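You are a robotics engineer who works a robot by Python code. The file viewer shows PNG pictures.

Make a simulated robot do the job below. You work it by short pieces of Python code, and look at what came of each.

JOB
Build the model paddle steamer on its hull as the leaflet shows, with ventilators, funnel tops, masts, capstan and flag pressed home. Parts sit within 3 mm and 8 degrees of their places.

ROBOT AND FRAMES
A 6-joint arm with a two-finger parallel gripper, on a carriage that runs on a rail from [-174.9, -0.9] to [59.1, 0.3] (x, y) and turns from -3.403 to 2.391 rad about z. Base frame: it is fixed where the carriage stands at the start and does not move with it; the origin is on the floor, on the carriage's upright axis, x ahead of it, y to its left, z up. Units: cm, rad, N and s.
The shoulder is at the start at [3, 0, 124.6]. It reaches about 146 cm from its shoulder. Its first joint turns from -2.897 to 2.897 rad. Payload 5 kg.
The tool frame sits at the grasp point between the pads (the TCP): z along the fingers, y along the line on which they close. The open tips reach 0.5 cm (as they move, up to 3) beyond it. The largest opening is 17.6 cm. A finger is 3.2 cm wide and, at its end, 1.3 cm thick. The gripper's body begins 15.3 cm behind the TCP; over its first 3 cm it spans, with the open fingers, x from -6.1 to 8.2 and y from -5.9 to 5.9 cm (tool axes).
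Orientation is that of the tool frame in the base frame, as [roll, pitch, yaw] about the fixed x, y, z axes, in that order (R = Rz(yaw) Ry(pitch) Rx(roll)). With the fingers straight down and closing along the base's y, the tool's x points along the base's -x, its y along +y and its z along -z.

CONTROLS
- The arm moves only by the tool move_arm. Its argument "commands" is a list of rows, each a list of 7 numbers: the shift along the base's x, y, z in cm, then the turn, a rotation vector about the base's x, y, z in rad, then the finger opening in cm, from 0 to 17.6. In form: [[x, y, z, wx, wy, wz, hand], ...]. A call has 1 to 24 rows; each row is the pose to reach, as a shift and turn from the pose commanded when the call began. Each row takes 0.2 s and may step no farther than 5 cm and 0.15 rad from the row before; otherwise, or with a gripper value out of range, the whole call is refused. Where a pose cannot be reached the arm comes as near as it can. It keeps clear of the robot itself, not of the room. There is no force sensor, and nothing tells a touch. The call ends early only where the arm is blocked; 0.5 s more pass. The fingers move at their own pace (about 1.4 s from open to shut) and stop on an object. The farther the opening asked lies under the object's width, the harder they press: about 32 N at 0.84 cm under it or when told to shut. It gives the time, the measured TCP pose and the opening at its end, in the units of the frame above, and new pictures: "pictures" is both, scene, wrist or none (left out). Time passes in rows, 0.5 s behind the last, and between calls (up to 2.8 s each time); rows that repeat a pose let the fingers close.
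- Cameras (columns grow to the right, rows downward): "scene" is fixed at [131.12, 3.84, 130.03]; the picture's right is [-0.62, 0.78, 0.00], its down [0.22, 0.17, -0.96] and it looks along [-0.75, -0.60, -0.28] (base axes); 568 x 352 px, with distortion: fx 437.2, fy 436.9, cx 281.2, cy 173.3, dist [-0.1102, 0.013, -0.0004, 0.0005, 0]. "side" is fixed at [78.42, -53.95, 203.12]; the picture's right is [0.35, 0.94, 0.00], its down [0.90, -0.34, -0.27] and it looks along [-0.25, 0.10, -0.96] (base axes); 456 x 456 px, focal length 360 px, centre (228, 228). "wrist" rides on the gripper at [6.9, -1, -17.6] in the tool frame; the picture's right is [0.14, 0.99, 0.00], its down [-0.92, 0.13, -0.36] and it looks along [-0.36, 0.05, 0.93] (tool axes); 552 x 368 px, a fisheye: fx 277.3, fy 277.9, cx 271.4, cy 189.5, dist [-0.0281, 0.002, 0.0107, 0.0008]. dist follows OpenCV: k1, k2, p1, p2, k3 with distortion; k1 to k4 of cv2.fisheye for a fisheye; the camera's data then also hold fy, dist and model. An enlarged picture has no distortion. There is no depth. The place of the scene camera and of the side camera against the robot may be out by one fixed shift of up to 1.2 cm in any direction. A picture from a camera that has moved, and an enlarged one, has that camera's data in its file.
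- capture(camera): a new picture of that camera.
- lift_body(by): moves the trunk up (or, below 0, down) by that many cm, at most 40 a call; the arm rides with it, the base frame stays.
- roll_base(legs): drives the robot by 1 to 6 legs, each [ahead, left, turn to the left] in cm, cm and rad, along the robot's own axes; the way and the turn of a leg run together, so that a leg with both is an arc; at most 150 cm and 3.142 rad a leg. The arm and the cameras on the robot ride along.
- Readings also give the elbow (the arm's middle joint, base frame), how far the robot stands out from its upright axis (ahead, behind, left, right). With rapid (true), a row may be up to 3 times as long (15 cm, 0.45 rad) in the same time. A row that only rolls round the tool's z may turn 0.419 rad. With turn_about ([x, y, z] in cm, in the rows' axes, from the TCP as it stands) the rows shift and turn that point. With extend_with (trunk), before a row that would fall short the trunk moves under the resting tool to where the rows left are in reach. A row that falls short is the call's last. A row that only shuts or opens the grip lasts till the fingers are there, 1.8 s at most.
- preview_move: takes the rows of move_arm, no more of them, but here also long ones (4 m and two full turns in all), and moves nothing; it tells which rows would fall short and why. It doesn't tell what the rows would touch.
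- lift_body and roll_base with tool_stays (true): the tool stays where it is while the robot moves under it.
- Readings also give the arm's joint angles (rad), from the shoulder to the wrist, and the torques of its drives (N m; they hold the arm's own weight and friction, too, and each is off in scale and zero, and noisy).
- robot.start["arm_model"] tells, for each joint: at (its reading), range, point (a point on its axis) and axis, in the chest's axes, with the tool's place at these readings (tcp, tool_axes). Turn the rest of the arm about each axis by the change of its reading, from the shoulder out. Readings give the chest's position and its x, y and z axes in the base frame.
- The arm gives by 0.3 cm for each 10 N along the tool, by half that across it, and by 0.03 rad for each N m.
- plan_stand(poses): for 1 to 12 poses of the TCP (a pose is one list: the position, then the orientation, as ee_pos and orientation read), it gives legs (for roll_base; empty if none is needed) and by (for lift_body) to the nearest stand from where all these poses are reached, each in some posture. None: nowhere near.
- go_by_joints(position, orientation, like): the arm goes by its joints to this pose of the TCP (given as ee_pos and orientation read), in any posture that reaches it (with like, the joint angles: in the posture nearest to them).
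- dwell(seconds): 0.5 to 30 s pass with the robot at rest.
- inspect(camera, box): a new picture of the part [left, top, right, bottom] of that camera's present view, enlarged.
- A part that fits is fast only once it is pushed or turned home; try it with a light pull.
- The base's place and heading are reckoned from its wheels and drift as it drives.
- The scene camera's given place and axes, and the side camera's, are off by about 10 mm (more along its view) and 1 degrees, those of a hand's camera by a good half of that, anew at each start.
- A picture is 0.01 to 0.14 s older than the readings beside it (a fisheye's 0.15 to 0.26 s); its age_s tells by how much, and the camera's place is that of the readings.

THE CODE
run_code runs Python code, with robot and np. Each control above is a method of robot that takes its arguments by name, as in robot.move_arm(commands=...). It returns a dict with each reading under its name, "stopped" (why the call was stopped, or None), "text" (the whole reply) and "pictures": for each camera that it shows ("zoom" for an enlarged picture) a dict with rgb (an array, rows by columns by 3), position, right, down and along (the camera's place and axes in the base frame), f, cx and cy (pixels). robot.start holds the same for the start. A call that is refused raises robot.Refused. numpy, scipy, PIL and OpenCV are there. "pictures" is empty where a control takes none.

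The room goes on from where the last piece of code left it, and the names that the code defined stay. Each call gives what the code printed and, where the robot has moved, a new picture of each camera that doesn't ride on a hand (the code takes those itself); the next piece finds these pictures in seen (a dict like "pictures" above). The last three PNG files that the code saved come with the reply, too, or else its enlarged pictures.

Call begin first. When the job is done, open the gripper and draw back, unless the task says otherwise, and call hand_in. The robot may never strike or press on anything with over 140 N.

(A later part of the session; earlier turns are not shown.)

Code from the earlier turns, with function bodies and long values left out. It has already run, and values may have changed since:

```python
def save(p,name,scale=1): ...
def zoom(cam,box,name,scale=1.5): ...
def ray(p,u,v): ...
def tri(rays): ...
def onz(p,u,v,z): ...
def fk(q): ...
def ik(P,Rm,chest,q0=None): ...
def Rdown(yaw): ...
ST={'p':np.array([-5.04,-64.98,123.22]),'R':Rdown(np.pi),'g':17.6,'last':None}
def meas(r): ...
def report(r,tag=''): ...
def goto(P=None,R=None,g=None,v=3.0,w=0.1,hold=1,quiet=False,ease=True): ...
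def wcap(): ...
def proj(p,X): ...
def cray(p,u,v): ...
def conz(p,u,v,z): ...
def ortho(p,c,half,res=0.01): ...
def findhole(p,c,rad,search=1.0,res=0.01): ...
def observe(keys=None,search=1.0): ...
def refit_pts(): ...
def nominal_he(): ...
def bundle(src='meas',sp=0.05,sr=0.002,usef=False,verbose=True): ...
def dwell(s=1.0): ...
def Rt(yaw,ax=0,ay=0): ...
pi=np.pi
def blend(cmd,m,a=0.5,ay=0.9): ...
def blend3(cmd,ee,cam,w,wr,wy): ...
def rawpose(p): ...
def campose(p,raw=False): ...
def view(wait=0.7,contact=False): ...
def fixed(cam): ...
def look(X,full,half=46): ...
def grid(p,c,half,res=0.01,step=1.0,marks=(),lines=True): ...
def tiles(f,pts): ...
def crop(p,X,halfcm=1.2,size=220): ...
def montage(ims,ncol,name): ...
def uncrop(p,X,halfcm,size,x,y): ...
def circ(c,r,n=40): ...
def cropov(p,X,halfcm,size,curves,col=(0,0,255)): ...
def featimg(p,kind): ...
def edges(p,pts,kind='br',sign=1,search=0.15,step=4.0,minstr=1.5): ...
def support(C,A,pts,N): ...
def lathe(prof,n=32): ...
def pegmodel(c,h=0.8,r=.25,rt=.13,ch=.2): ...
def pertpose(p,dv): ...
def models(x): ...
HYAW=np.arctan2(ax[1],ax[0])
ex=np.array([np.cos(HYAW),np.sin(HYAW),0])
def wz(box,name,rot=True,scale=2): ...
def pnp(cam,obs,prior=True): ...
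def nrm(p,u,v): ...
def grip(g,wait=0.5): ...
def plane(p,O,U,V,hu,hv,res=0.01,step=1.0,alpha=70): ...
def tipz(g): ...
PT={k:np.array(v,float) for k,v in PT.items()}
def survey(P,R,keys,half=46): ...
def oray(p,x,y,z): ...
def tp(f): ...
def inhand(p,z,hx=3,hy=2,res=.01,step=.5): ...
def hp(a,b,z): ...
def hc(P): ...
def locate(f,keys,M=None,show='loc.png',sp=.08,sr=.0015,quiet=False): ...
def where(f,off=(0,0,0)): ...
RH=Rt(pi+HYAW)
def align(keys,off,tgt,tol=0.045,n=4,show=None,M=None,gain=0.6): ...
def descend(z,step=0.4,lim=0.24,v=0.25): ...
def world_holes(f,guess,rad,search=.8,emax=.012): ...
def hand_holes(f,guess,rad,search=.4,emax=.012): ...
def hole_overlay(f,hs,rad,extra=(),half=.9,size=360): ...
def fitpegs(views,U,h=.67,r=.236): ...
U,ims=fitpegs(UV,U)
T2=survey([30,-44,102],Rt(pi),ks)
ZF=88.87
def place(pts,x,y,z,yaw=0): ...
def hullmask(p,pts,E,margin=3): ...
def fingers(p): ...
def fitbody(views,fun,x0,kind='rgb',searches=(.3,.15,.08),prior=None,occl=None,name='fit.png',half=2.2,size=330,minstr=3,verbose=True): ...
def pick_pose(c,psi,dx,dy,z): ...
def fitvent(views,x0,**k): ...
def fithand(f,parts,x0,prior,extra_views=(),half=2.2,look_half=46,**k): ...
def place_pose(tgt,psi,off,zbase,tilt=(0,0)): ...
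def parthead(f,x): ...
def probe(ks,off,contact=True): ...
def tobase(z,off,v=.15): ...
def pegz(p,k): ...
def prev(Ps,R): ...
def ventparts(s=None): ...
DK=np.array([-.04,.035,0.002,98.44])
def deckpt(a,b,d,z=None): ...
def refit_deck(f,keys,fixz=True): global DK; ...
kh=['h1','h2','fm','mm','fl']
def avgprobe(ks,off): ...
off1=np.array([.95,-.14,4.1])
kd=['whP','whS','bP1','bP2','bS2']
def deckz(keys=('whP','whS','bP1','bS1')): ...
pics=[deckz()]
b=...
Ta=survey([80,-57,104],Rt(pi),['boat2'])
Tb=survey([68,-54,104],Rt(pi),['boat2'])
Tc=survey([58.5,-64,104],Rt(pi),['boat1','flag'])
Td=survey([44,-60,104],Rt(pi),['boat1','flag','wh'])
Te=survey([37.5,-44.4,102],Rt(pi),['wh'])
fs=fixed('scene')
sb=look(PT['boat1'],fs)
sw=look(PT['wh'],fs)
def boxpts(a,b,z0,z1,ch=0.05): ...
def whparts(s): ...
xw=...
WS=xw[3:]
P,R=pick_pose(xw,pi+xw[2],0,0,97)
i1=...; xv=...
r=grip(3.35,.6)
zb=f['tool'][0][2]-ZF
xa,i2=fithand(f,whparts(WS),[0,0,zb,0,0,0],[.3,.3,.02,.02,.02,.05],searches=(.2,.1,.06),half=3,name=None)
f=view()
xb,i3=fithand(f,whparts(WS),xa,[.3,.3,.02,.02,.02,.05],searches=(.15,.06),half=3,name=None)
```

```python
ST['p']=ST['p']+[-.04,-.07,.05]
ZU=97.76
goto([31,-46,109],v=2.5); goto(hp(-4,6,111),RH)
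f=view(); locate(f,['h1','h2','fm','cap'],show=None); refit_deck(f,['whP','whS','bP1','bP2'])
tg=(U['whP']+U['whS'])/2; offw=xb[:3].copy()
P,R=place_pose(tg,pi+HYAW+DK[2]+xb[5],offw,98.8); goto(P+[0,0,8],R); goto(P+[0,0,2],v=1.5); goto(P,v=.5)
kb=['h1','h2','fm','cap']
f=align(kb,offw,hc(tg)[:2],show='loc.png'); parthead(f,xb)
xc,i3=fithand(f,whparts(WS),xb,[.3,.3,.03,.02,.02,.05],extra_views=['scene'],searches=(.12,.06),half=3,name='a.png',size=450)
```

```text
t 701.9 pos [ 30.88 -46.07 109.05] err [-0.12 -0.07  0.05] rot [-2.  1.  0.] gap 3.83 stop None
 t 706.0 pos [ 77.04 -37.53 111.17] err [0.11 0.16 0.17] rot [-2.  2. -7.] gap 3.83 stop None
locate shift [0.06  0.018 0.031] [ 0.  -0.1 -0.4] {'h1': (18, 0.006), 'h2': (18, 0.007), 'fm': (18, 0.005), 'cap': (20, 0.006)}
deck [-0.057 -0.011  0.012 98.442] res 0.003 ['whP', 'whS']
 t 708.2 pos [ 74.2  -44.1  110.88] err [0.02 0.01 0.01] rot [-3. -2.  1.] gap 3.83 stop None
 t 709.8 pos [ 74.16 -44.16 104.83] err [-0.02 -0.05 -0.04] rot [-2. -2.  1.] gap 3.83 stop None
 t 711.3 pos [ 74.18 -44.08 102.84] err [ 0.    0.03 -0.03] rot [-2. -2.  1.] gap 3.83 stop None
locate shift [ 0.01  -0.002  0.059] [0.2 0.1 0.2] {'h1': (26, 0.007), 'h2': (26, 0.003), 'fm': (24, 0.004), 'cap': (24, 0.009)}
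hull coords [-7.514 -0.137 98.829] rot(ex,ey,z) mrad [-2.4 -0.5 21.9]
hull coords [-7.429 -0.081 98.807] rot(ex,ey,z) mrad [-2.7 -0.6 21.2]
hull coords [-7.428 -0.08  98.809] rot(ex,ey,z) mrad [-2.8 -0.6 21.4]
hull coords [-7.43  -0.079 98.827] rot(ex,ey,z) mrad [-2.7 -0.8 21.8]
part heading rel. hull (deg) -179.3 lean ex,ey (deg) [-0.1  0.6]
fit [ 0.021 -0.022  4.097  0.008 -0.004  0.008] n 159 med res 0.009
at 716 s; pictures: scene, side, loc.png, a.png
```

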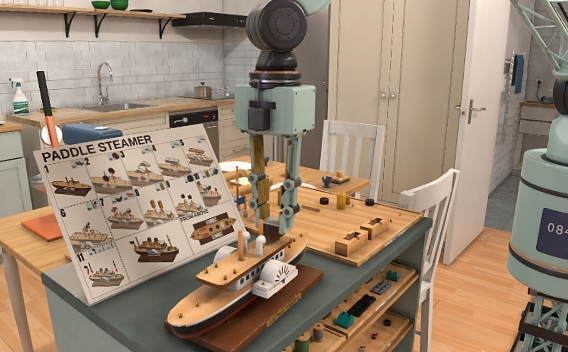

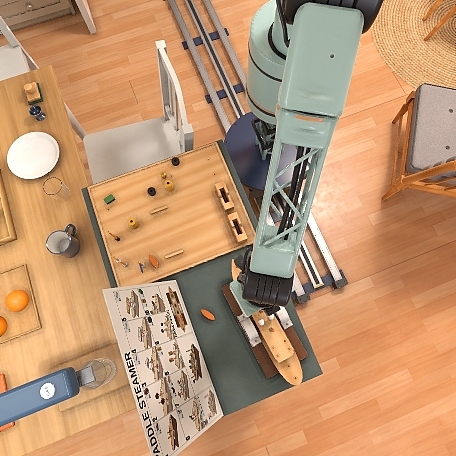

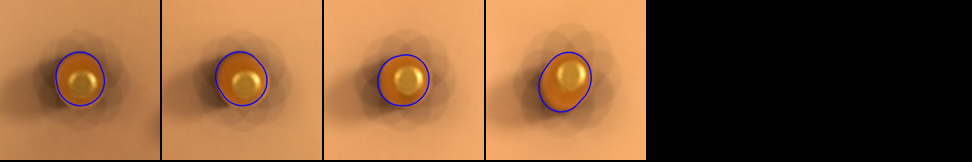

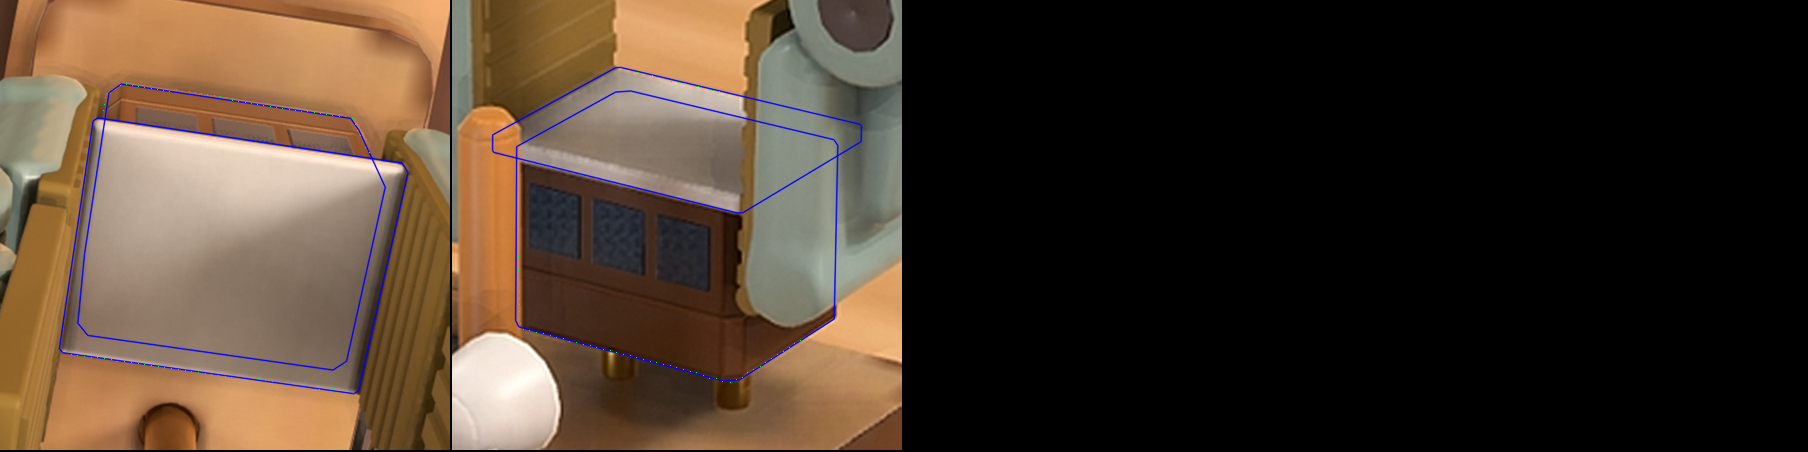

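```python
for z in [98.4,98.1,97.85,97.68]:
    tobase(z,offw); f,b,d=probe(kb,offw)
    if d[2]>.22: break
xc,i3=fithand(f,whparts(WS),xb,[.3,.3,.1,.03,.03,.05],extra_views=['scene'],searches=(.12,.06),half=3,name='a.png',size=450); where(f,xc[:3])
```

```text
cmd base z 98.40  true [-7.53 -0.15 98.39] give [-0.02 -0.05 -0.01] tq -73.08 -12.9 gap 3.83
cmd base z 98.10  true [-7.53 -0.03 98.08] give [-0.02  0.06 -0.02] tq -73.11 -12.83 gap 3.83
cmd base z 97.85  true [-7.53 -0.04 97.82] give [-0.01  0.05 -0.03] tq -73.47 -13.25 gap 3.83
cmd base z 97.68  true [-7.53 -0.04 97.78] give [-0.01  0.06  0.1 ] tq -72.48 -11.64 gap 3.83
fit [ 0.032 -0.045  4.098  0.003 -0.     0.018] n 148 med res 0.006
hull coords [-7.526 -0.062 97.752] rot(ex,ey,z) mrad [ 0.1  1.8 21.8]
at 721 s; pictures: scene, side, a.png
```

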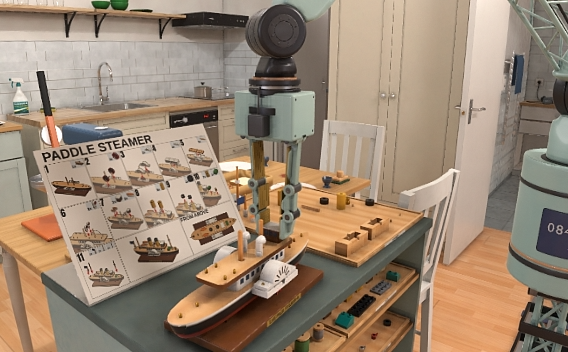

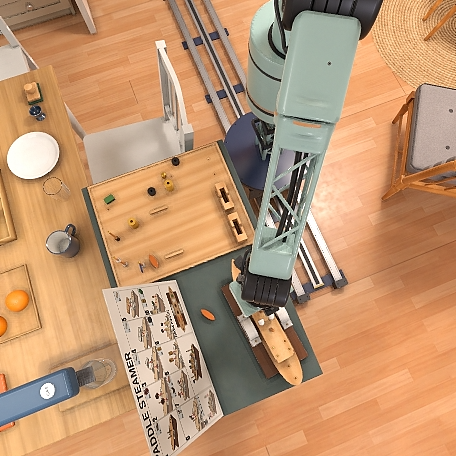

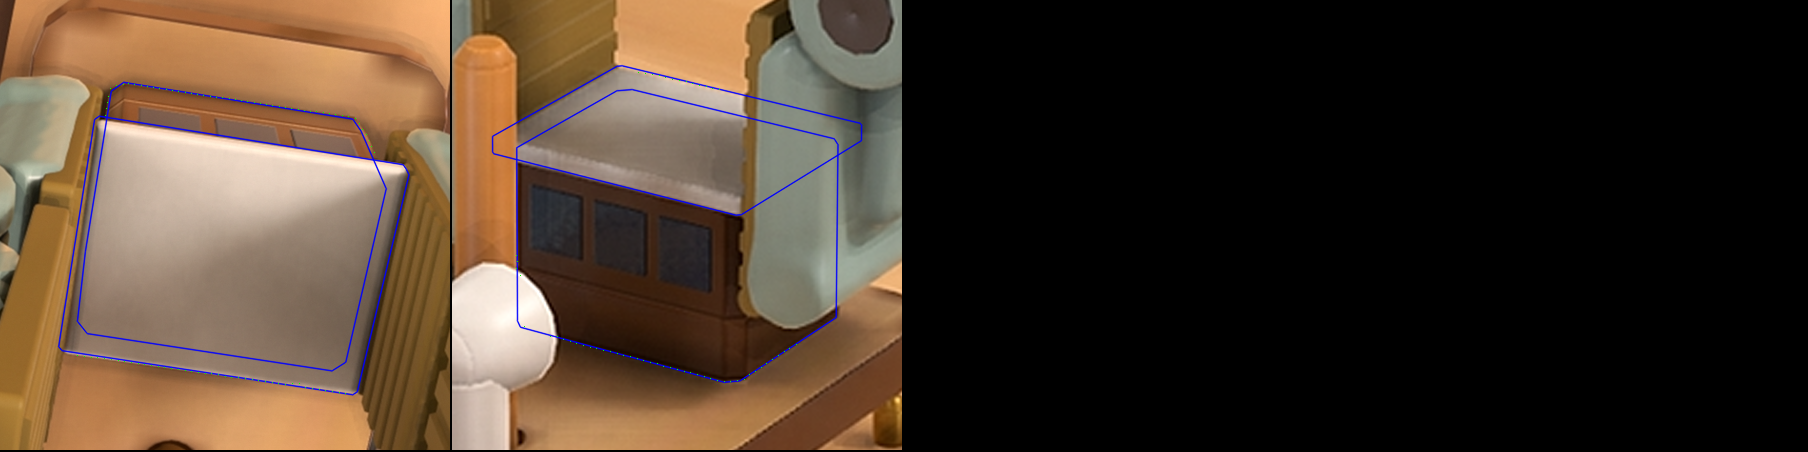

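```python
tobase(97.76,offw); grip(4.8,.5); goto(ST['p']+[0,0,2.5],v=.8); goto(ST['p']+[0,0,7],v=2)
def boatparts(s):
    L,W,p_,H,k=s; t=np.linspace(-1,1,13); w=W*np.maximum(1-t*t,0)**p_
    o=np.r_[np.c_[L*t,w],np.c_[L*t,-w][1:-1]]
    ex3=lambda o,z:np.c_[o,np.full(len(o),z)]
    return [np.vstack([ex3(o,H),ex3(o,H-.6)]),np.vstack([ex3(o*k,0),ex3(o*k,H-.6)])]
xb1,i1=fitbody([Tc['boat1'],sb],lambda x:[place(m,x[0],x[1],ZF,x[2]) for m in boatparts(x[3:])],[51.97,-68.75,.255,2.6,.87,.75,1.45,.92],prior=[1,1,1]+[.2]*5,searches=(.25,.12,.06),half=3,name=None)
BS=xb1[3:]
goto([78,-54,110],Rt(pi+.6),3.4); goto([73.6,-58.5,100],v=2); f=view(); pv=look([73.6,-58.5,89],f)
xb2,i2=fitbody([Ta['boat2'],Tb['boat2'],pv],lambda x:[place(m,x[0],x[1],x[3],x[2]) for m in boatparts(BS)],[73.63,-58.48,.595,87.9],searches=(.3,.12,.06),half=3,name=None)
montage(i1+i2,3,'a.png')
```

```text
t 724.7 pos [ 74.08 -44.03 104.23] err [-0.06  0.08 -0.1 ] rot [1. 1. 2.] gap 4.75 stop None
 t 726.3 pos [ 74.09 -44.03 111.44] err [-0.05  0.08  0.11] rot [ 1. -1.  2.] gap 4.75 stop None
fit [ 51.975 -68.741   0.253   2.56    0.876   0.666   1.476   0.885] n 210 med res 0.008
 t 728.2 pos [ 78.01 -54.03 110.01] err [ 0.01 -0.03  0.01] rot [ 2.  5. -1.] gap 3.36 stop None
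 t 730.3 pos [ 73.71 -58.55 100.15] err [ 0.11 -0.05  0.15] rot [ 0.  3. -0.] gap 3.36 stop None
fit [ 73.633 -58.455   0.599  87.789] n 423 med res 0.019
at 731 s; pictures: scene, side, a.png
```

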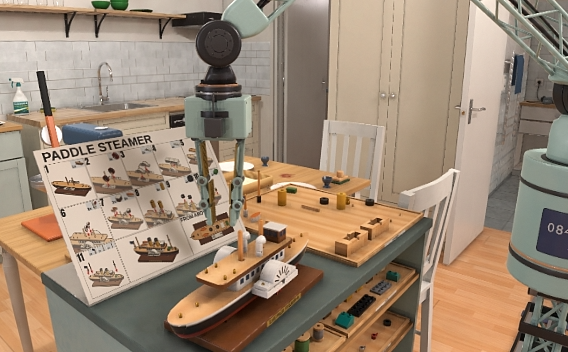

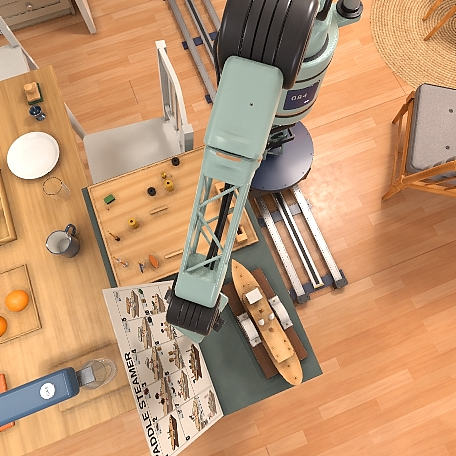

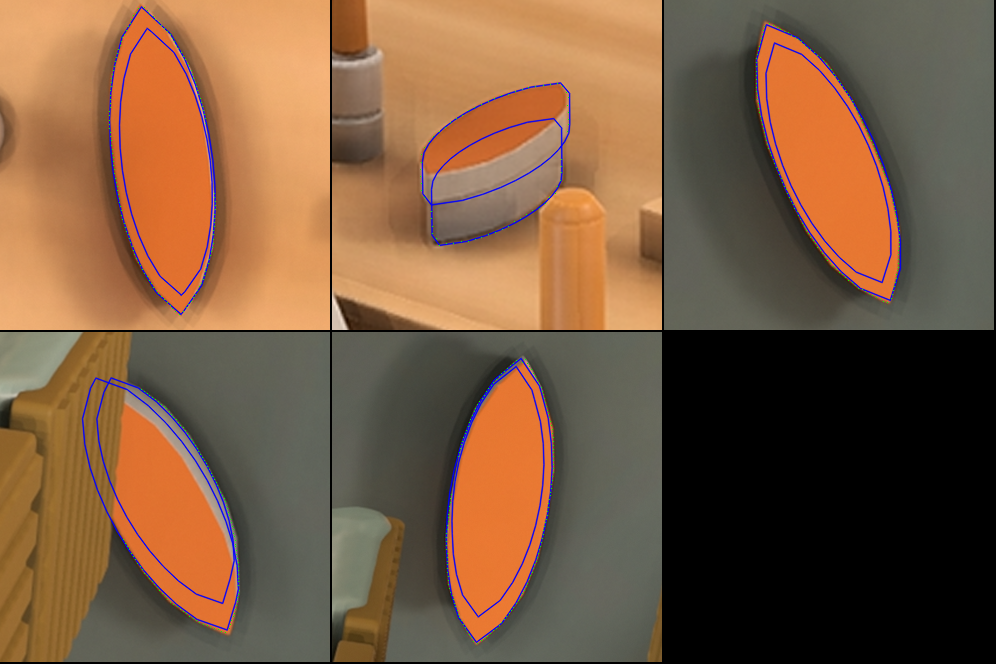

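```python
ZB=87.86
P,R=pick_pose(xb2,pi+xb2[2],0,0,94); goto(P,R,v=1.5); descend(91.25,step=.9,v=.45,lim=.3)
f=view(); xv,i1=fitbody([look([xb2[0],xb2[1],89],f)],lambda x:[place(m,x[0],x[1],ZB,x[2]) for m in boatparts(BS)],xb2[:3],searches=(.25,.1,.06),half=3,name=None); Pt,Rt_=f['tool']; o=Rt_.T@(np.array([xv[0],xv[1],ZB])-Pt); print(o); assert abs(o[1])<.3
grip(2.2,0); r=grip(1.25,.6); report(r); f=view(0); zb=f['tool'][0][2]-ZB
goto(ST['p']+[0,0,1.5],v=.5); goto(ST['p']+[0,0,8],v=2); goto(ST['p']+[0,3,8],v=2)
f=view(); xb,i3=fithand(f,boatparts(BS),[o[0],0,zb,0,0,0],[.3,.3,.03,.03,.03,.05],searches=(.2,.1,.06),half=3,name=None,extra_views=['scene'])
montage(i1+i3,3,'b.png')
```

```text
t 733.0 pos [ 73.7  -58.49  94.07] err [ 0.07 -0.03  0.07] rot [0. 3. 0.] gap 3.36 stop None
down 93.10:(0.05 0.06 -0.01) 92.20:(-0.00 -0.01 -0.06) 91.30:(-0.00 -0.06 -0.04) 91.25:(-0.00 -0.06 0.04)
fit [ 73.662 -58.529   0.594] n 125 med res 0.01
[-0.023 -0.028  3.382]
 t 739.2 pos [ 73.63 -58.52  91.29] err [-0.   -0.06  0.04] rot [0. 3. 0.] gap 1.7 stop None
 t 740.6 pos [ 73.62 -58.44  92.7 ] err [-0.01  0.02 -0.05] rot [-2.  1.  0.] gap 1.7 stop None
 t 742.1 pos [ 73.61 -58.51 100.71] err [-0.02 -0.05 -0.04] rot [0. 3. 0.] gap 1.7 stop None
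 t 744.0 pos [ 73.74 -55.43 108.8 ] err [0.11 0.03 0.05] rot [0. 3. 0.] gap 1.7 stop None
fit [-0.043 -0.061  3.343  0.012 -0.059  0.006] n 67 med res 0.009
at 745 s; pictures: scene, side, b.png
```

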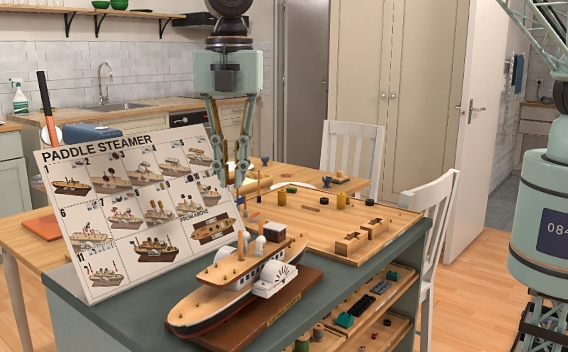

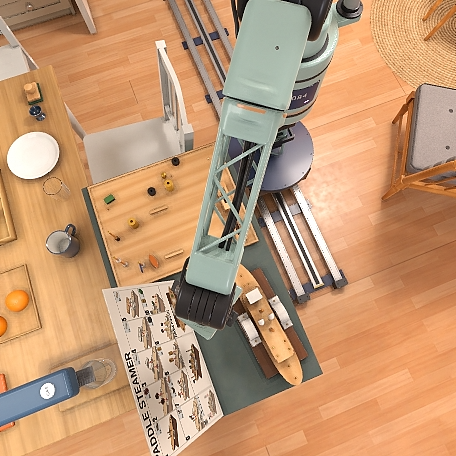

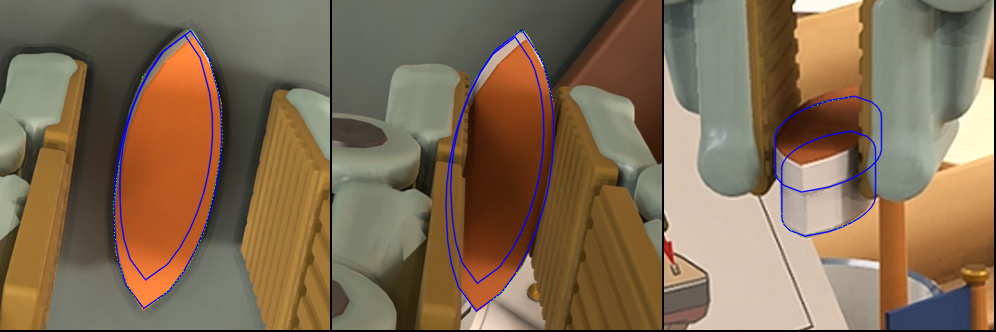

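```python
goto(hp(11,-1.9,110),RH); goto(hp(11,-1.9,106),v=1.5)
f=view(); locate(f,['pFt','sFt','pAt','sAt','mm','fl'],show='loc.png'); refit_deck(f,['bP1','bS1','bS2'])
xw_,i2=fithand(f,boatparts(BS),[o[0],0,zb,0,0,0],[.3,.3,.03,.02,.02,.05],searches=(.15,.08),half=3,name=None,size=450)
xb,i3=fithand(f,boatparts(BS),xw_,[.3,.3,.05,.05,.05,.05],searches=(.15,.08),half=3,name=None,extra_views=['scene'],size=450)
montage(i2+i3,3,'a.png'); save(f,'b.png',1.5)
```

```text
t 747.3 pos [ 92.63 -43.86 110.09] err [-0.08  0.02  0.09] rot [-0. -5.  5.] gap 1.7 stop None
 t 748.8 pos [ 92.63 -43.99 106.12] err [-0.08 -0.11  0.12] rot [-0. -5.  5.] gap 1.7 stop None
locate shift [0.034 0.008 0.028] [ 0.3 -0.  -0.2] {'pFt': (22, 0.019), 'sFt': (18, 0.024), 'pAt': (21, 0.012), 'sAt': (20, 0.031), 'fl': (24, 0.004)}
deck [-0.078  0.014  0.007 98.506] res 0.003 ['bP1', 'bS1', 'bS2']
fit [-0.031 -0.035  3.381  0.01   0.003  0.002] n 37 med res 0.01
fit [-0.068 -0.106  3.375  0.06  -0.008  0.013] n 91 med res 0.01
at 749 s; pictures: scene, side, loc.png, a.png, b.png
```

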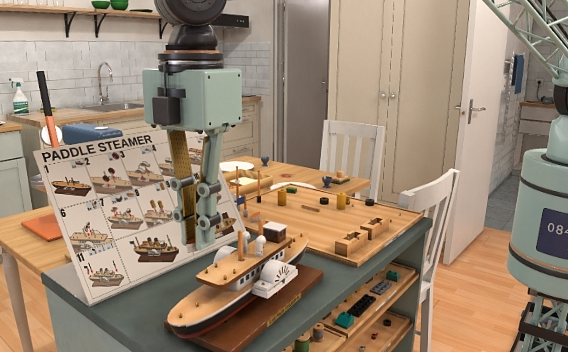

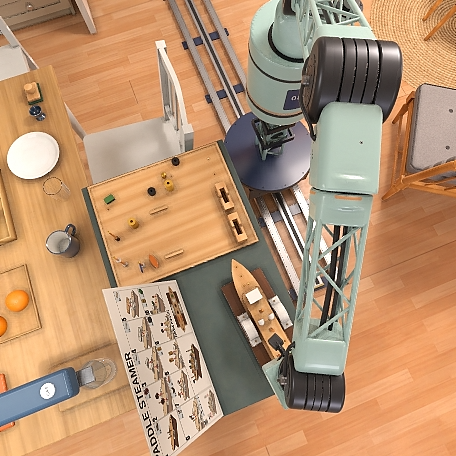

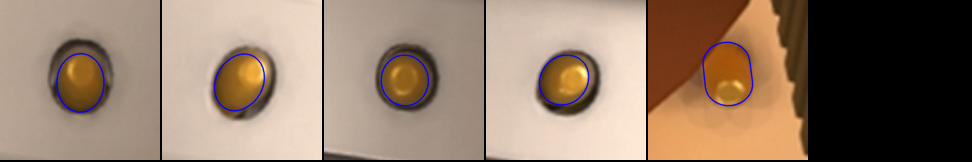

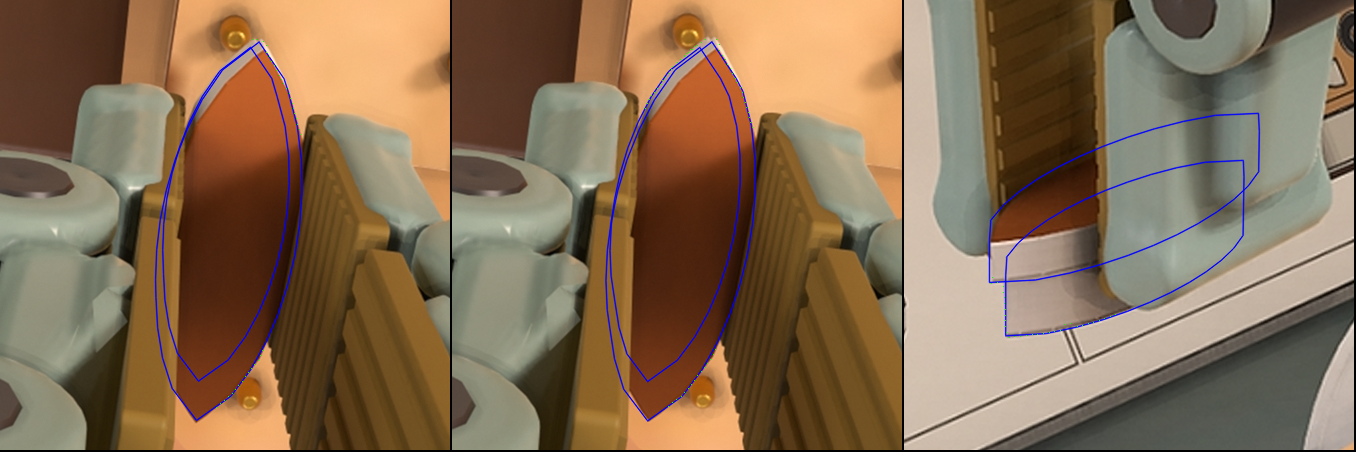

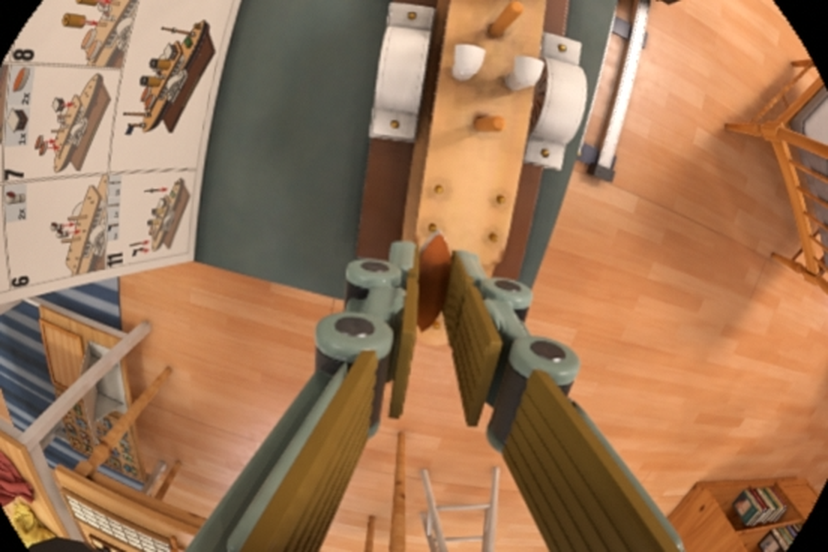

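```python
refit_deck(f,['bP1','bS1','bS2','bP2'])
offb=np.array([-.045,-.06,3.38]); xh=np.r_[offb,.02,0,.006]
tg=(U['bP1']+U['bP2'])/2; print(hc(tg))
P,R=place_pose(tg,pi+HYAW+DK[2]+xh[5],offb,98.8); goto(P+[0,0,2.5],R,v=1.5); goto(P,v=.6)
kb=['bS1','bS2','pAt','sAt']
f=align(kb,offb,hc(tg)[:2],show='loc.png'); parthead(f,xh)
fs=fixed('scene'); save(look(tg,fs),'b.png',1.5)
for z in [98.4,98.15,97.9,97.68]:
    tobase(z,offb); f,b,d=probe(kb,offb)
    if d[2]>.2: break
xc,i3=fithand(f,boatparts(BS),xh,[.3,.3,.1,.05,.05,.05],extra_views=['scene'],searches=(.12,.06),half=3,name='a.png',size=450); where(f,xc[:3])
```

```text
deck [-0.075  0.011  0.007 98.499] res 0.003 ['bP1', 'bS1', 'bS2', 'bP2']
[ 8.449 -1.827 98.499]
 t 750.3 pos [ 90.05 -43.99 104.75] err [-0.06  0.05  0.07] rot [-4. -6. -0.] gap 1.7 stop None
 t 751.9 pos [ 90.24 -43.99 102.16] err [ 0.13  0.05 -0.02] rot [-2. -2.  2.] gap 1.7 stop None
locate shift [ 0.063 -0.017 -0.024] [-0.2 -0.7  1. ] {'bS1': (32, 0.004), 'pAt': (25, 0.013), 'sAt': (22, 0.026)}
hull coords [ 8.527 -1.8   98.721] rot(ex,ey,z) mrad [-1.5 -1.6 15. ]
hull coords [ 8.441 -1.854 98.731] rot(ex,ey,z) mrad [-2.4 -1.7 14.5]
part heading rel. hull (deg) -179.5 lean ex,ey (deg) [-0.1  1.3]
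cmd base z 98.40  true [ 8.45 -1.86 98.32] give [ 0.04 -0.01 -0.08] tq -85.64 -15.97 gap 1.7
cmd base z 98.15  true [ 8.46 -1.86 98.18] give [ 0.04 -0.01  0.03] tq -84.49 -16.96 gap 1.7
cmd base z 97.90  true [ 8.43 -1.9  97.94] give [ 0.01 -0.04  0.04] tq -84.07 -15.61 gap 1.7
cmd base z 97.68  true [ 8.45 -1.85 97.71] give [0.03 0.01 0.03] tq -83.26 -13.12 gap 1.7
fit [-0.074 -0.108  3.365  0.053 -0.033  0.016] n 73 med res 0.011
hull coords [ 8.475 -1.896 97.725] rot(ex,ey,z) mrad [-4.4 -4.  16. ]
at 759 s; pictures: scene, side, loc.png, b.png, a.png
```

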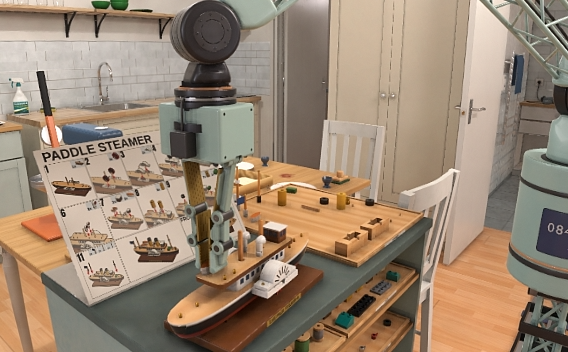

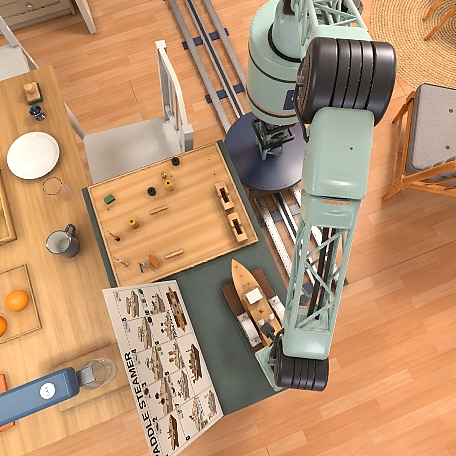

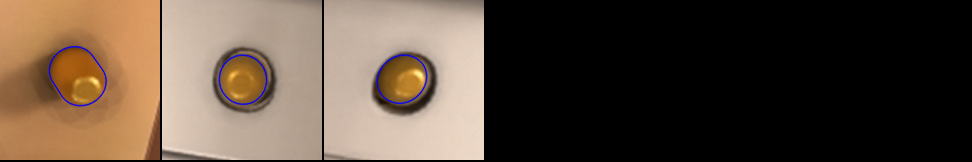

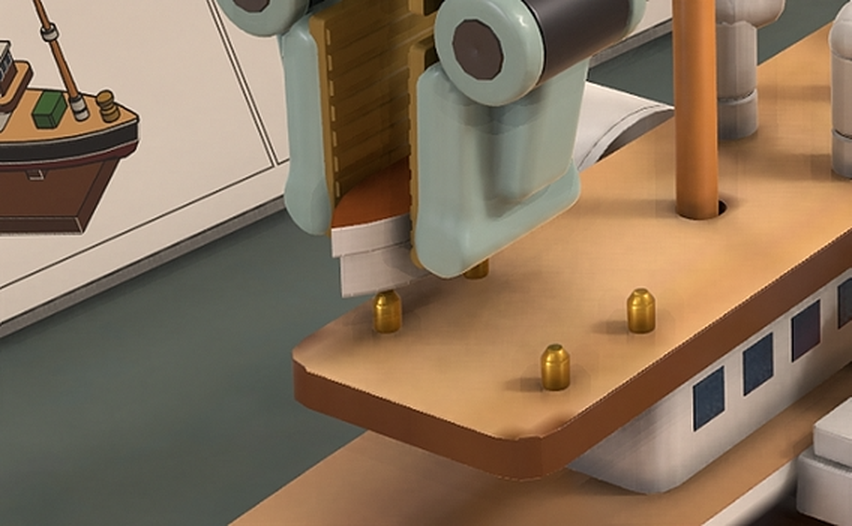

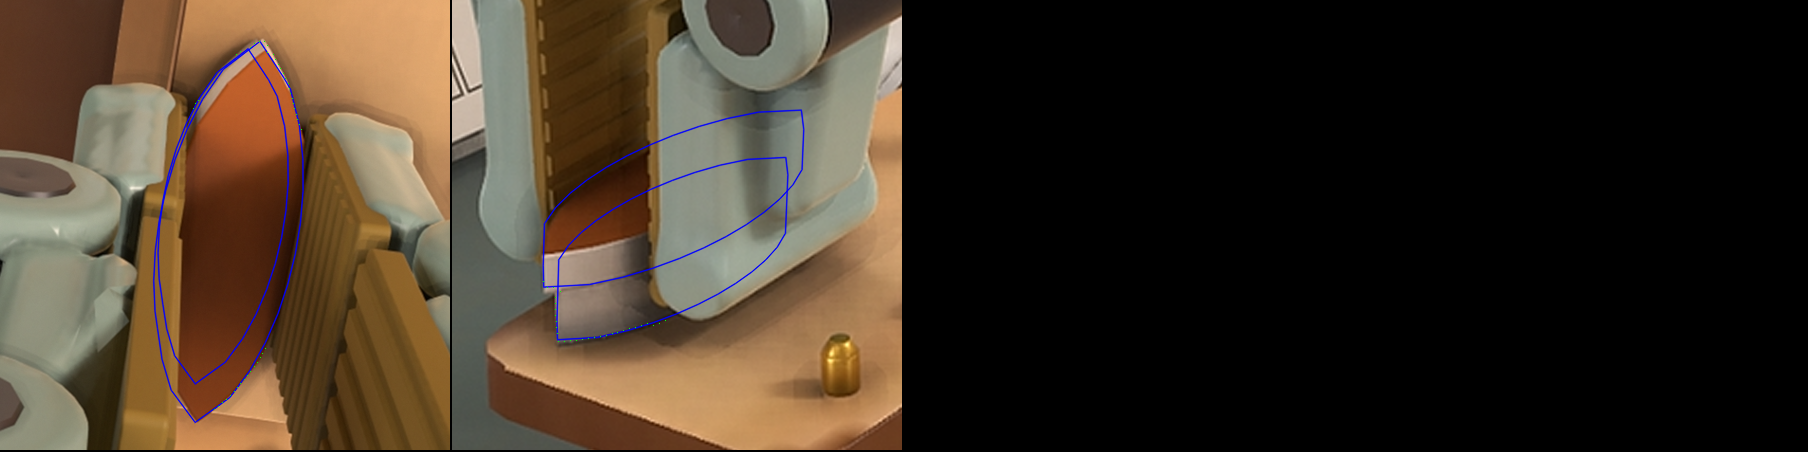

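```python
tobase(97.77,offb); grip(2.6,.5); goto(ST['p']+[0,0,2],v=.6); goto(ST['p']+[0,0,7],v=2)
f=view(); locate(f,['pFt','sFt','pAt','sAt','mm','fl'],show=None); refit_deck(f,['bS1','bS2'])
fs=fixed('scene'); x,im=fitbody([look(tg,f),look(tg,fs)],lambda x:[place(m,x[0],x[1],x[3],x[2]) for m in boatparts(BS)],[tg[0],tg[1],HYAW,ZU],searches=(.15,.08),half=3,name='a.png'); print(hc(np.r_[x[:2],x[3]]),x[2]-HYAW)
goto(hp(8,8,112)); fs=fixed('scene'); fd=fixed('side')
pl1=look([59,-81,115],fs); pl2=look([59,-81,115],fd,38); pl3=look([60,-65,88],fs); pl4=look([60,-65,88],fd,38)
montage([pl1['rgb'],pl2['rgb'],pl3['rgb'],pl4['rgb']],2,'b.png')
montage([crop(Tc['flag'],PT['flag']+[.5,0,.5],4,450),crop(look(PT['flag'],fs),PT['flag']+[.5,0,.5],4,450),crop(look(PT['flag'],fd,38),PT['flag']+[.5,0,.5],4,450)],3,'c.png')
```

```text
t 762.7 pos [ 90.14 -43.97 103.11] err [ 0.07  0.09 -0.04] rot [-3. -3.  1.] gap 2.6 stop None
 t 764.4 pos [ 90.11 -44.04 110.09] err [ 0.04  0.02 -0.06] rot [-3. -2.  1.] gap 2.6 stop None
locate shift [ 0.021 -0.023  0.013] [-0.3  0.5 -1. ] {'pFt': (18, 0.021), 'sFt': (16, 0.023), 'pAt': (19, 0.029), 'sAt': (18, 0.035), 'mm': (21, 0.006), 'fl': (21, 0.003)}
deck [-0.056 -0.     0.01  98.44 ] res 0.003 ['bS1']
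fit [ 90.131 -44.078   0.118  97.724] n 286 med res 0.013
[ 8.416 -1.808 97.724] 0.0075369881805373296
 t 766.8 pos [ 88.5  -34.47 111.88] err [-0.14 -0.09 -0.12] rot [-4. -0. -1.] gap 2.6 stop None
at 767 s; pictures: scene, side, a.png, b.png, c.png
```

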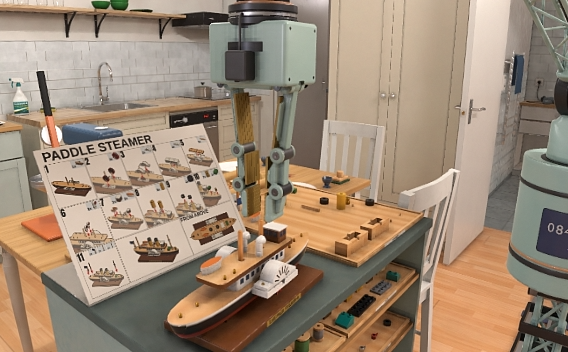

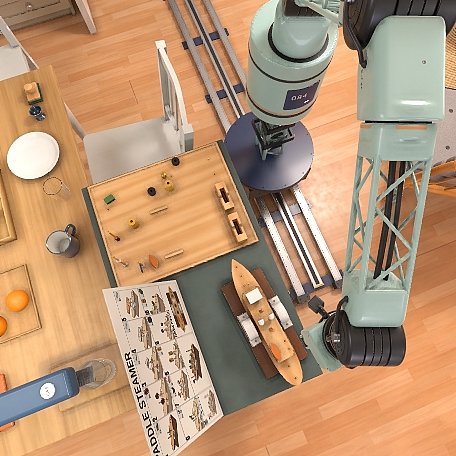

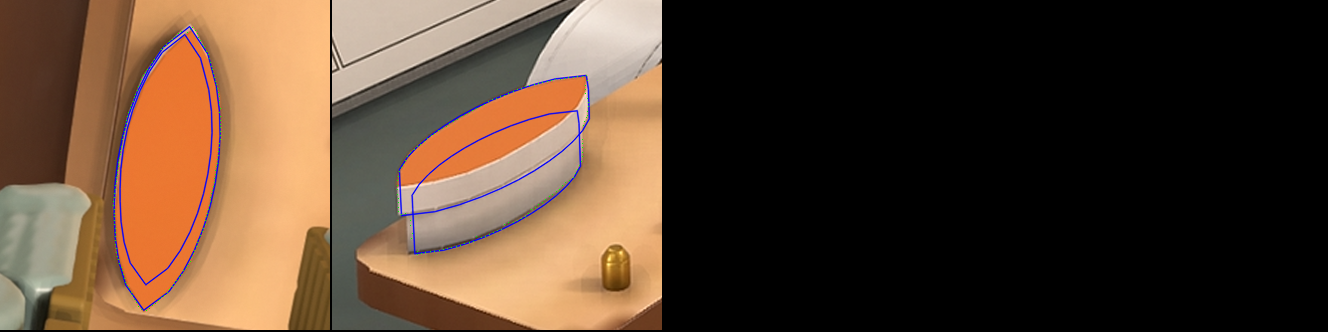

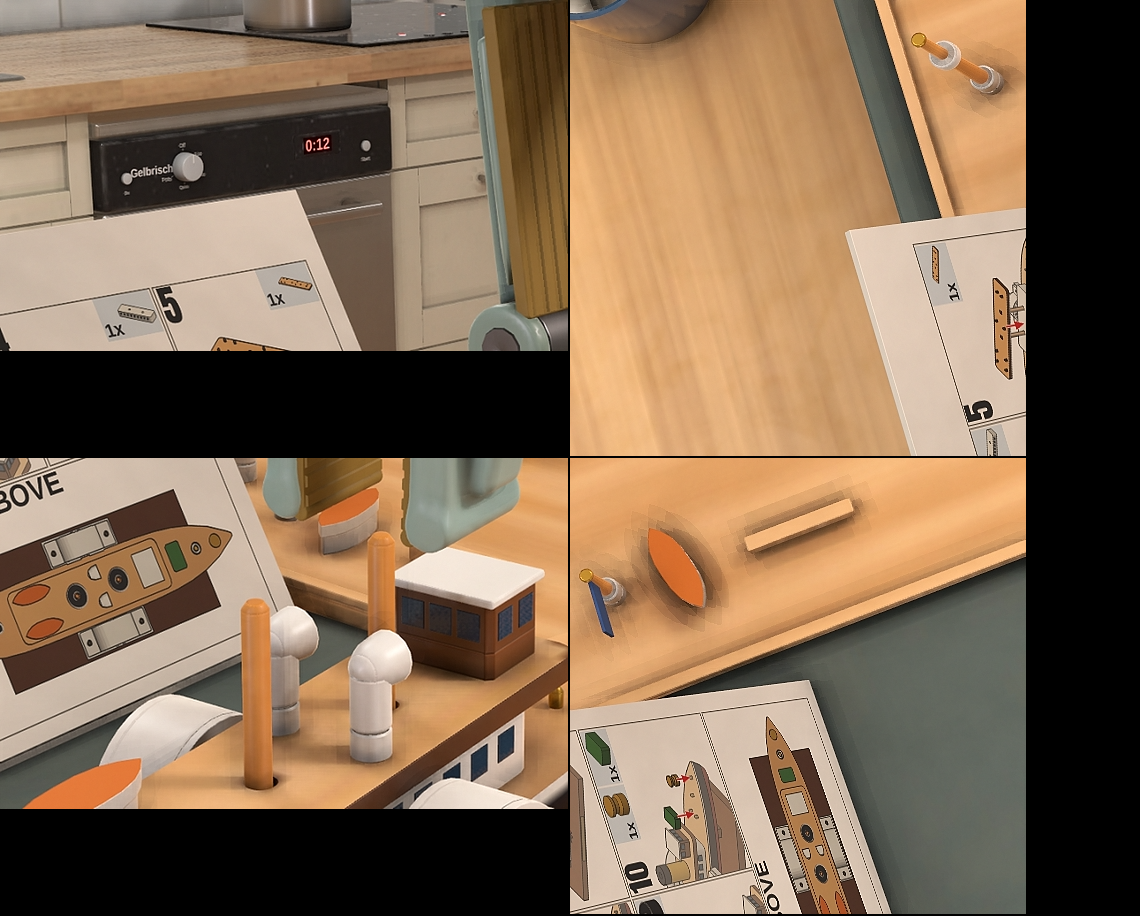

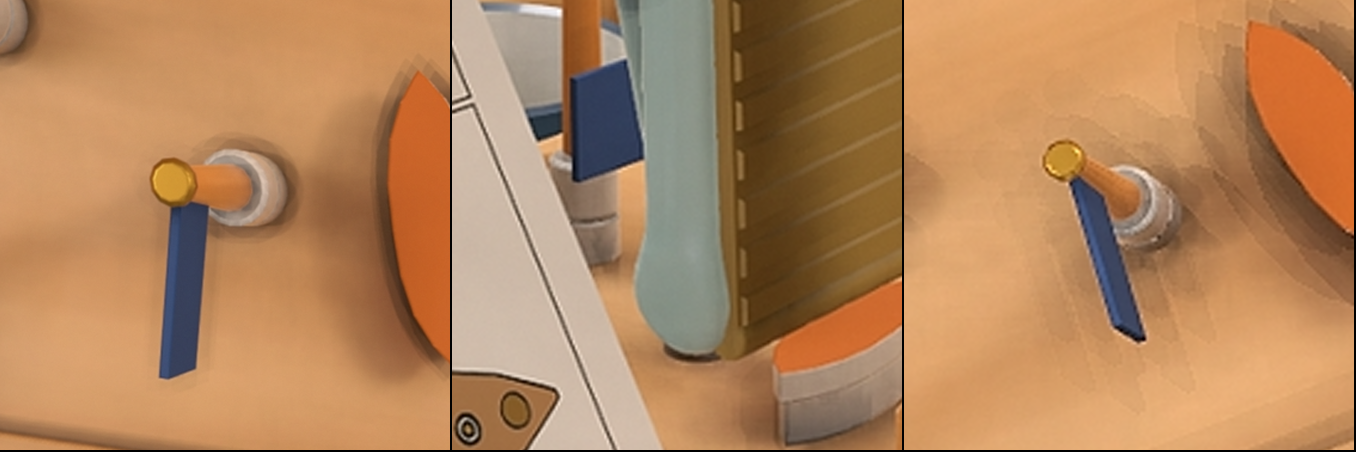

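```python
LT,e=tri([cray(pl1,296,191),cray(pl2,850-570,232)]); print('leaflet top corner',LT,e)
LB=conz(pl4,810-570,680-458,88.3); print('bottom corner',LB)
c=PT['flag']+[.5,0,.5]; fdz=look(PT['flag'],fd,38)
print('flag top',tri([cray(Tc['flag'],*uncrop(Tc['flag'],c,4,450,173,181)),cray(fdz,*uncrop(fdz,c,4,450,1063-904,160))]))
print('flag base',conz(Tc['flag'],*uncrop(Tc['flag'],c,4,450,251,190),ZF))
print('rim',conz(pl4,800-570,632-458,89.6), 'riser',conz(pl4,748-570,543-458,89.9))
psi=xb1[2]+pi/2
goto([60,-50,112],Rt(psi),6.0); goto([xb1[0],xb1[1]+6,108]); goto([xb1[0],xb1[1],104],v=1.5); goto([xb1[0],xb1[1],97],v=1.5)
f=view(); xv,i1=fitbody([look([xb1[0],xb1[1],90],f)],lambda x:[place(m,x[0],x[1],ZF,x[2]) for m in boatparts(BS)],xb1[:3],searches=(.25,.1,.06),half=3,name='a.png'); save(f,'b.png',1.5)
```

```text
leaflet top corner [ 59.9   -79.259 114.548] [0.002, 0.002]
bottom corner [ 59.885 -64.265  88.3  ]
flag top (array([ 51.852, -72.481,  95.073]), [0.021, 0.021])
flag base [ 51.889 -72.517  88.87 ]
rim [ 57.511 -63.805  89.6  ] riser [ 52.056 -64.817  89.9  ]
 t 770.7 pos [ 59.96 -50.   112.02] err [-0.04  0.    0.02] rot [-4.  2. -1.] gap 6.01 stop None
 t 772.7 pos [ 52.11 -62.84 107.88] err [ 0.13 -0.1  -0.12] rot [3. 0. 0.] gap 6.01 stop None
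 t 774.4 pos [ 52.02 -68.87 103.91] err [ 0.04 -0.13 -0.09] rot [4. 3. 0.] gap 6.01 stop None
 t 776.3 pos [ 52.01 -68.7   96.91] err [ 0.03  0.04 -0.09] rot [1. 2. 0.] gap 6.01 stop None
fit [ 52.001 -68.752   0.249] n 165 med res 0.013
at 777 s; pictures: scene, side, a.png, b.png
```

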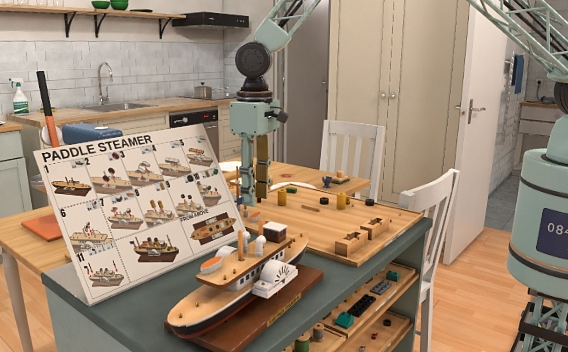

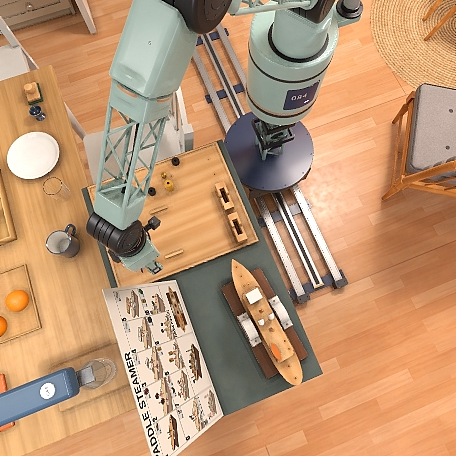

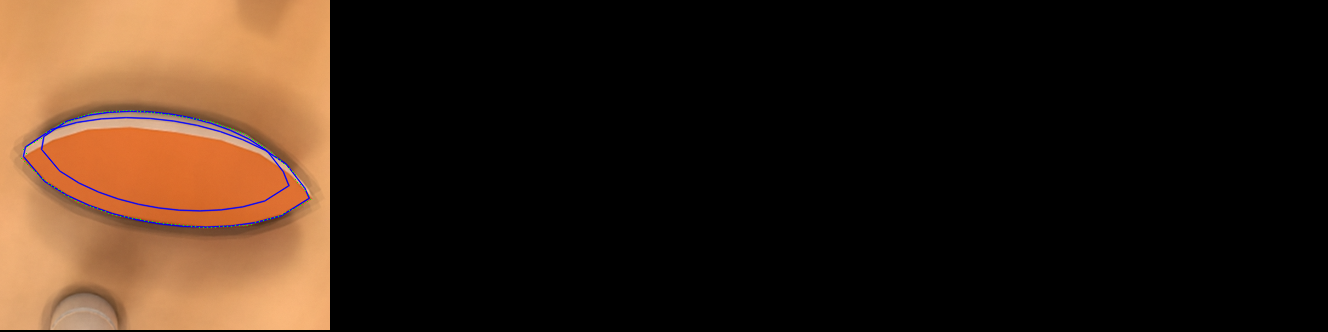

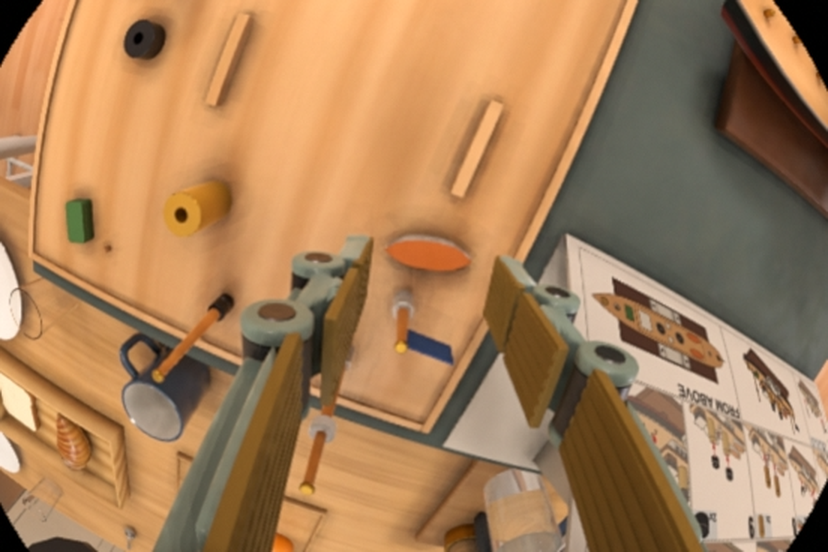

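```python
goto([xv[0],xv[1],95],Rt(xv[2]+pi/2),v=1); descend(92.35,step=.9,v=.45,lim=.3)
f=view(); xv,i1=fitbody([look([xv[0],xv[1],90],f)],lambda x:[place(m,x[0],x[1],ZF,x[2]) for m in boatparts(BS)],xv,searches=(.2,.1,.06),half=3,name=None); Pt,Rt_=f['tool']; o=Rt_.T@(np.array([xv[0],xv[1],ZF])-Pt); print(o); assert abs(o[1])<.3
grip(5.45,0); r=grip(4.75,.6); report(r)
goto(ST['p']+[0,0,1.2],v=.4); goto(ST['p']+[0,0,2],v=1); f=view(); P,R=f['tool']
xb,i3=fithand(f,boatparts(BS),[o[0],0,o[2],0,0,pi/2],[.3,.3,.05,.1,.1,.05],searches=(.2,.1,.06),half=3,name=None)
montage(i1+i3,2,'a.png')
```

```text
t 778.4 pos [ 51.97 -68.75  94.9 ] err [-0.03  0.   -0.1 ] rot [1. 2. 4.] gap 6.01 stop None
down 94.10:(0.17 0.07 -0.03) 93.20:(-0.04 -0.01 0.01) 92.35:(-0.04 -0.05 -0.05)
fit [ 51.909 -68.665   0.255] n 175 med res 0.014
[0.074 0.016 3.529]
 t 783.9 pos [ 51.95 -68.77  92.46] err [-0.05 -0.02  0.11] rot [1. 2. 4.] gap 5.19 stop None
 t 785.5 pos [ 51.9  -68.83  93.46] err [-0.1  -0.08 -0.09] rot [1. 2. 4.] gap 5.19 stop None
 t 786.3 pos [ 52.11 -68.86  95.49] err [ 0.11 -0.11 -0.06] rot [-1.  1.  3.] gap 5.19 stop None
fit [ 0.09  -0.017  3.538 -0.011  0.031  1.566] n 153 med res 0.01
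at 787 s; pictures: scene, side, a.png
```

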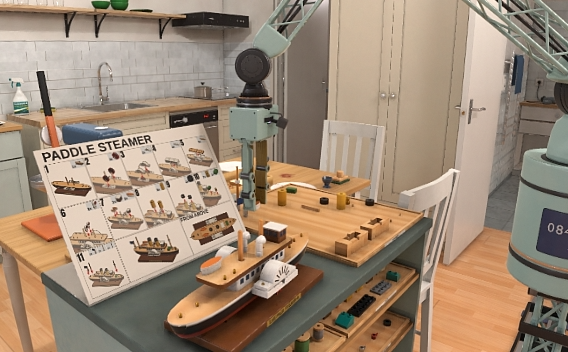

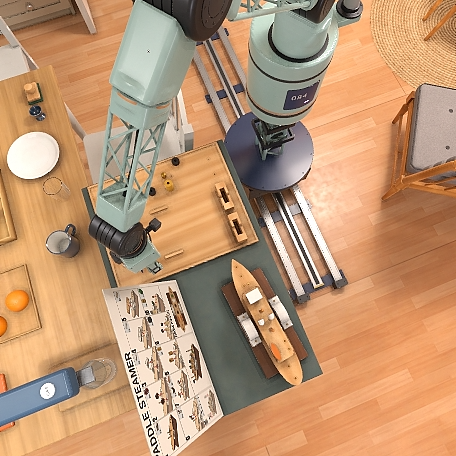

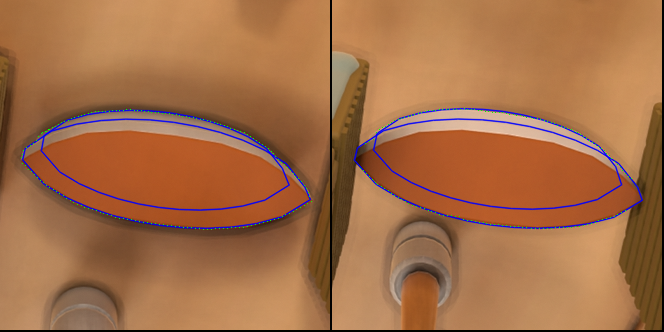

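```python
goto([50,-62,96.5],v=1.5); goto([46,-52,96.5],v=2); goto([46,-52,93.5],v=1); descend(92.42,step=.55,v=.3,lim=.3)
grip(6.2,.5); goto(ST['p']+[0,0,5],v=1); goto([46,-52,98],Rt(pi+.25),3.4)
BS[0]=2.6
f=view(); xv,i1=fitbody([look([46,-52,90],f)],lambda x:[place(m,x[0],x[1],ZF,x[2]) for m in boatparts(BS)],[46,-51.9,.25],searches=(.35,.15,.06),half=3,name=None)
P,R=pick_pose(xv,pi+xv[2],0,0,94.5); goto(P,R,v=1.2); descend(92.27,step=.8,v=.45,lim=.3)
f=view(); xv,i2=fitbody([look([xv[0],xv[1],90],f)],lambda x:[place(m,x[0],x[1],ZF,x[2]) for m in boatparts(BS)],xv,searches=(.25,.1,.06),half=3,name=None); Pt,Rt_=f['tool']; o=Rt_.T@(np.array([xv[0],xv[1],ZF])-Pt); print(o); assert abs(o[1])<.3
grip(2.2,0); r=grip(1.25,.6); report(r); f=view(0); zb=f['tool'][0][2]-ZF
goto(ST['p']+[0,0,1.5],v=.5); goto(ST['p']+[0,0,6],v=2)
f=view(); xb,i3=fithand(f,boatparts(BS),[o[0],-.03,zb,0,0,0],[.3,.3,.03,.02,.02,.05],searches=(.15,.1,.06),half=3,name=None)
montage(i1+i2+i3,3,'a.png')
```

```text
t 788.6 pos [ 50.05 -61.99  96.49] err [ 0.05  0.01 -0.01] rot [-3.  1.  3.] gap 5.19 stop None
 t 790.6 pos [ 46.34 -52.04  96.47] err [ 0.34 -0.04 -0.03] rot [-1.  1.  3.] gap 5.19 stop None
 t 792.0 pos [ 45.97 -51.97  93.48] err [-0.03  0.03 -0.02] rot [1. 2. 3.] gap 5.19 stop None
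down 92.95:(0.04 -0.03 -0.01) 92.42:(0.02 -0.02 0.03)
 t 796.4 pos [ 46.05 -51.98  97.32] err [ 0.05  0.02 -0.1 ] rot [-1.  1.  3.] gap 6.16 stop None
 t 800.3 pos [ 46.02 -51.91  98.04] err [0.02 0.09 0.04] rot [1. 1. 1.] gap 3.35 stop None
fit [ 45.974 -52.008   0.262] n 123 med res 0.011
 t 802.5 pos [ 46.02 -52.    94.45] err [ 0.05  0.01 -0.05] rot [ 2.  4. -5.] gap 3.35 stop None
down 93.70:(-0.00 -0.02 -0.08) 92.90:(-0.05 0.01 -0.08) 92.27:(-0.01 0.09 -0.08)
fit [ 45.935 -52.063   0.264] n 124 med res 0.011
[ 0.017 -0.102  3.387]
 t 808.0 pos [ 45.95 -51.91  92.23] err [-0.02  0.1  -0.04] rot [ 2.  2. -5.] gap 1.69 stop None
 t 809.5 pos [ 46.08 -51.96  93.68] err [ 0.11  0.05 -0.09] rot [ 2.  4. -5.] gap 1.69 stop None
 t 811.0 pos [ 45.97 -52.14  99.75] err [-0.   -0.13 -0.02] rot [ 3.  4. -5.] gap 1.69 stop None
fit [-0.033 -0.059  3.393  0.008  0.007  0.006] n 37 med res 0.016
at 812 s; pictures: scene, side, a.png
```

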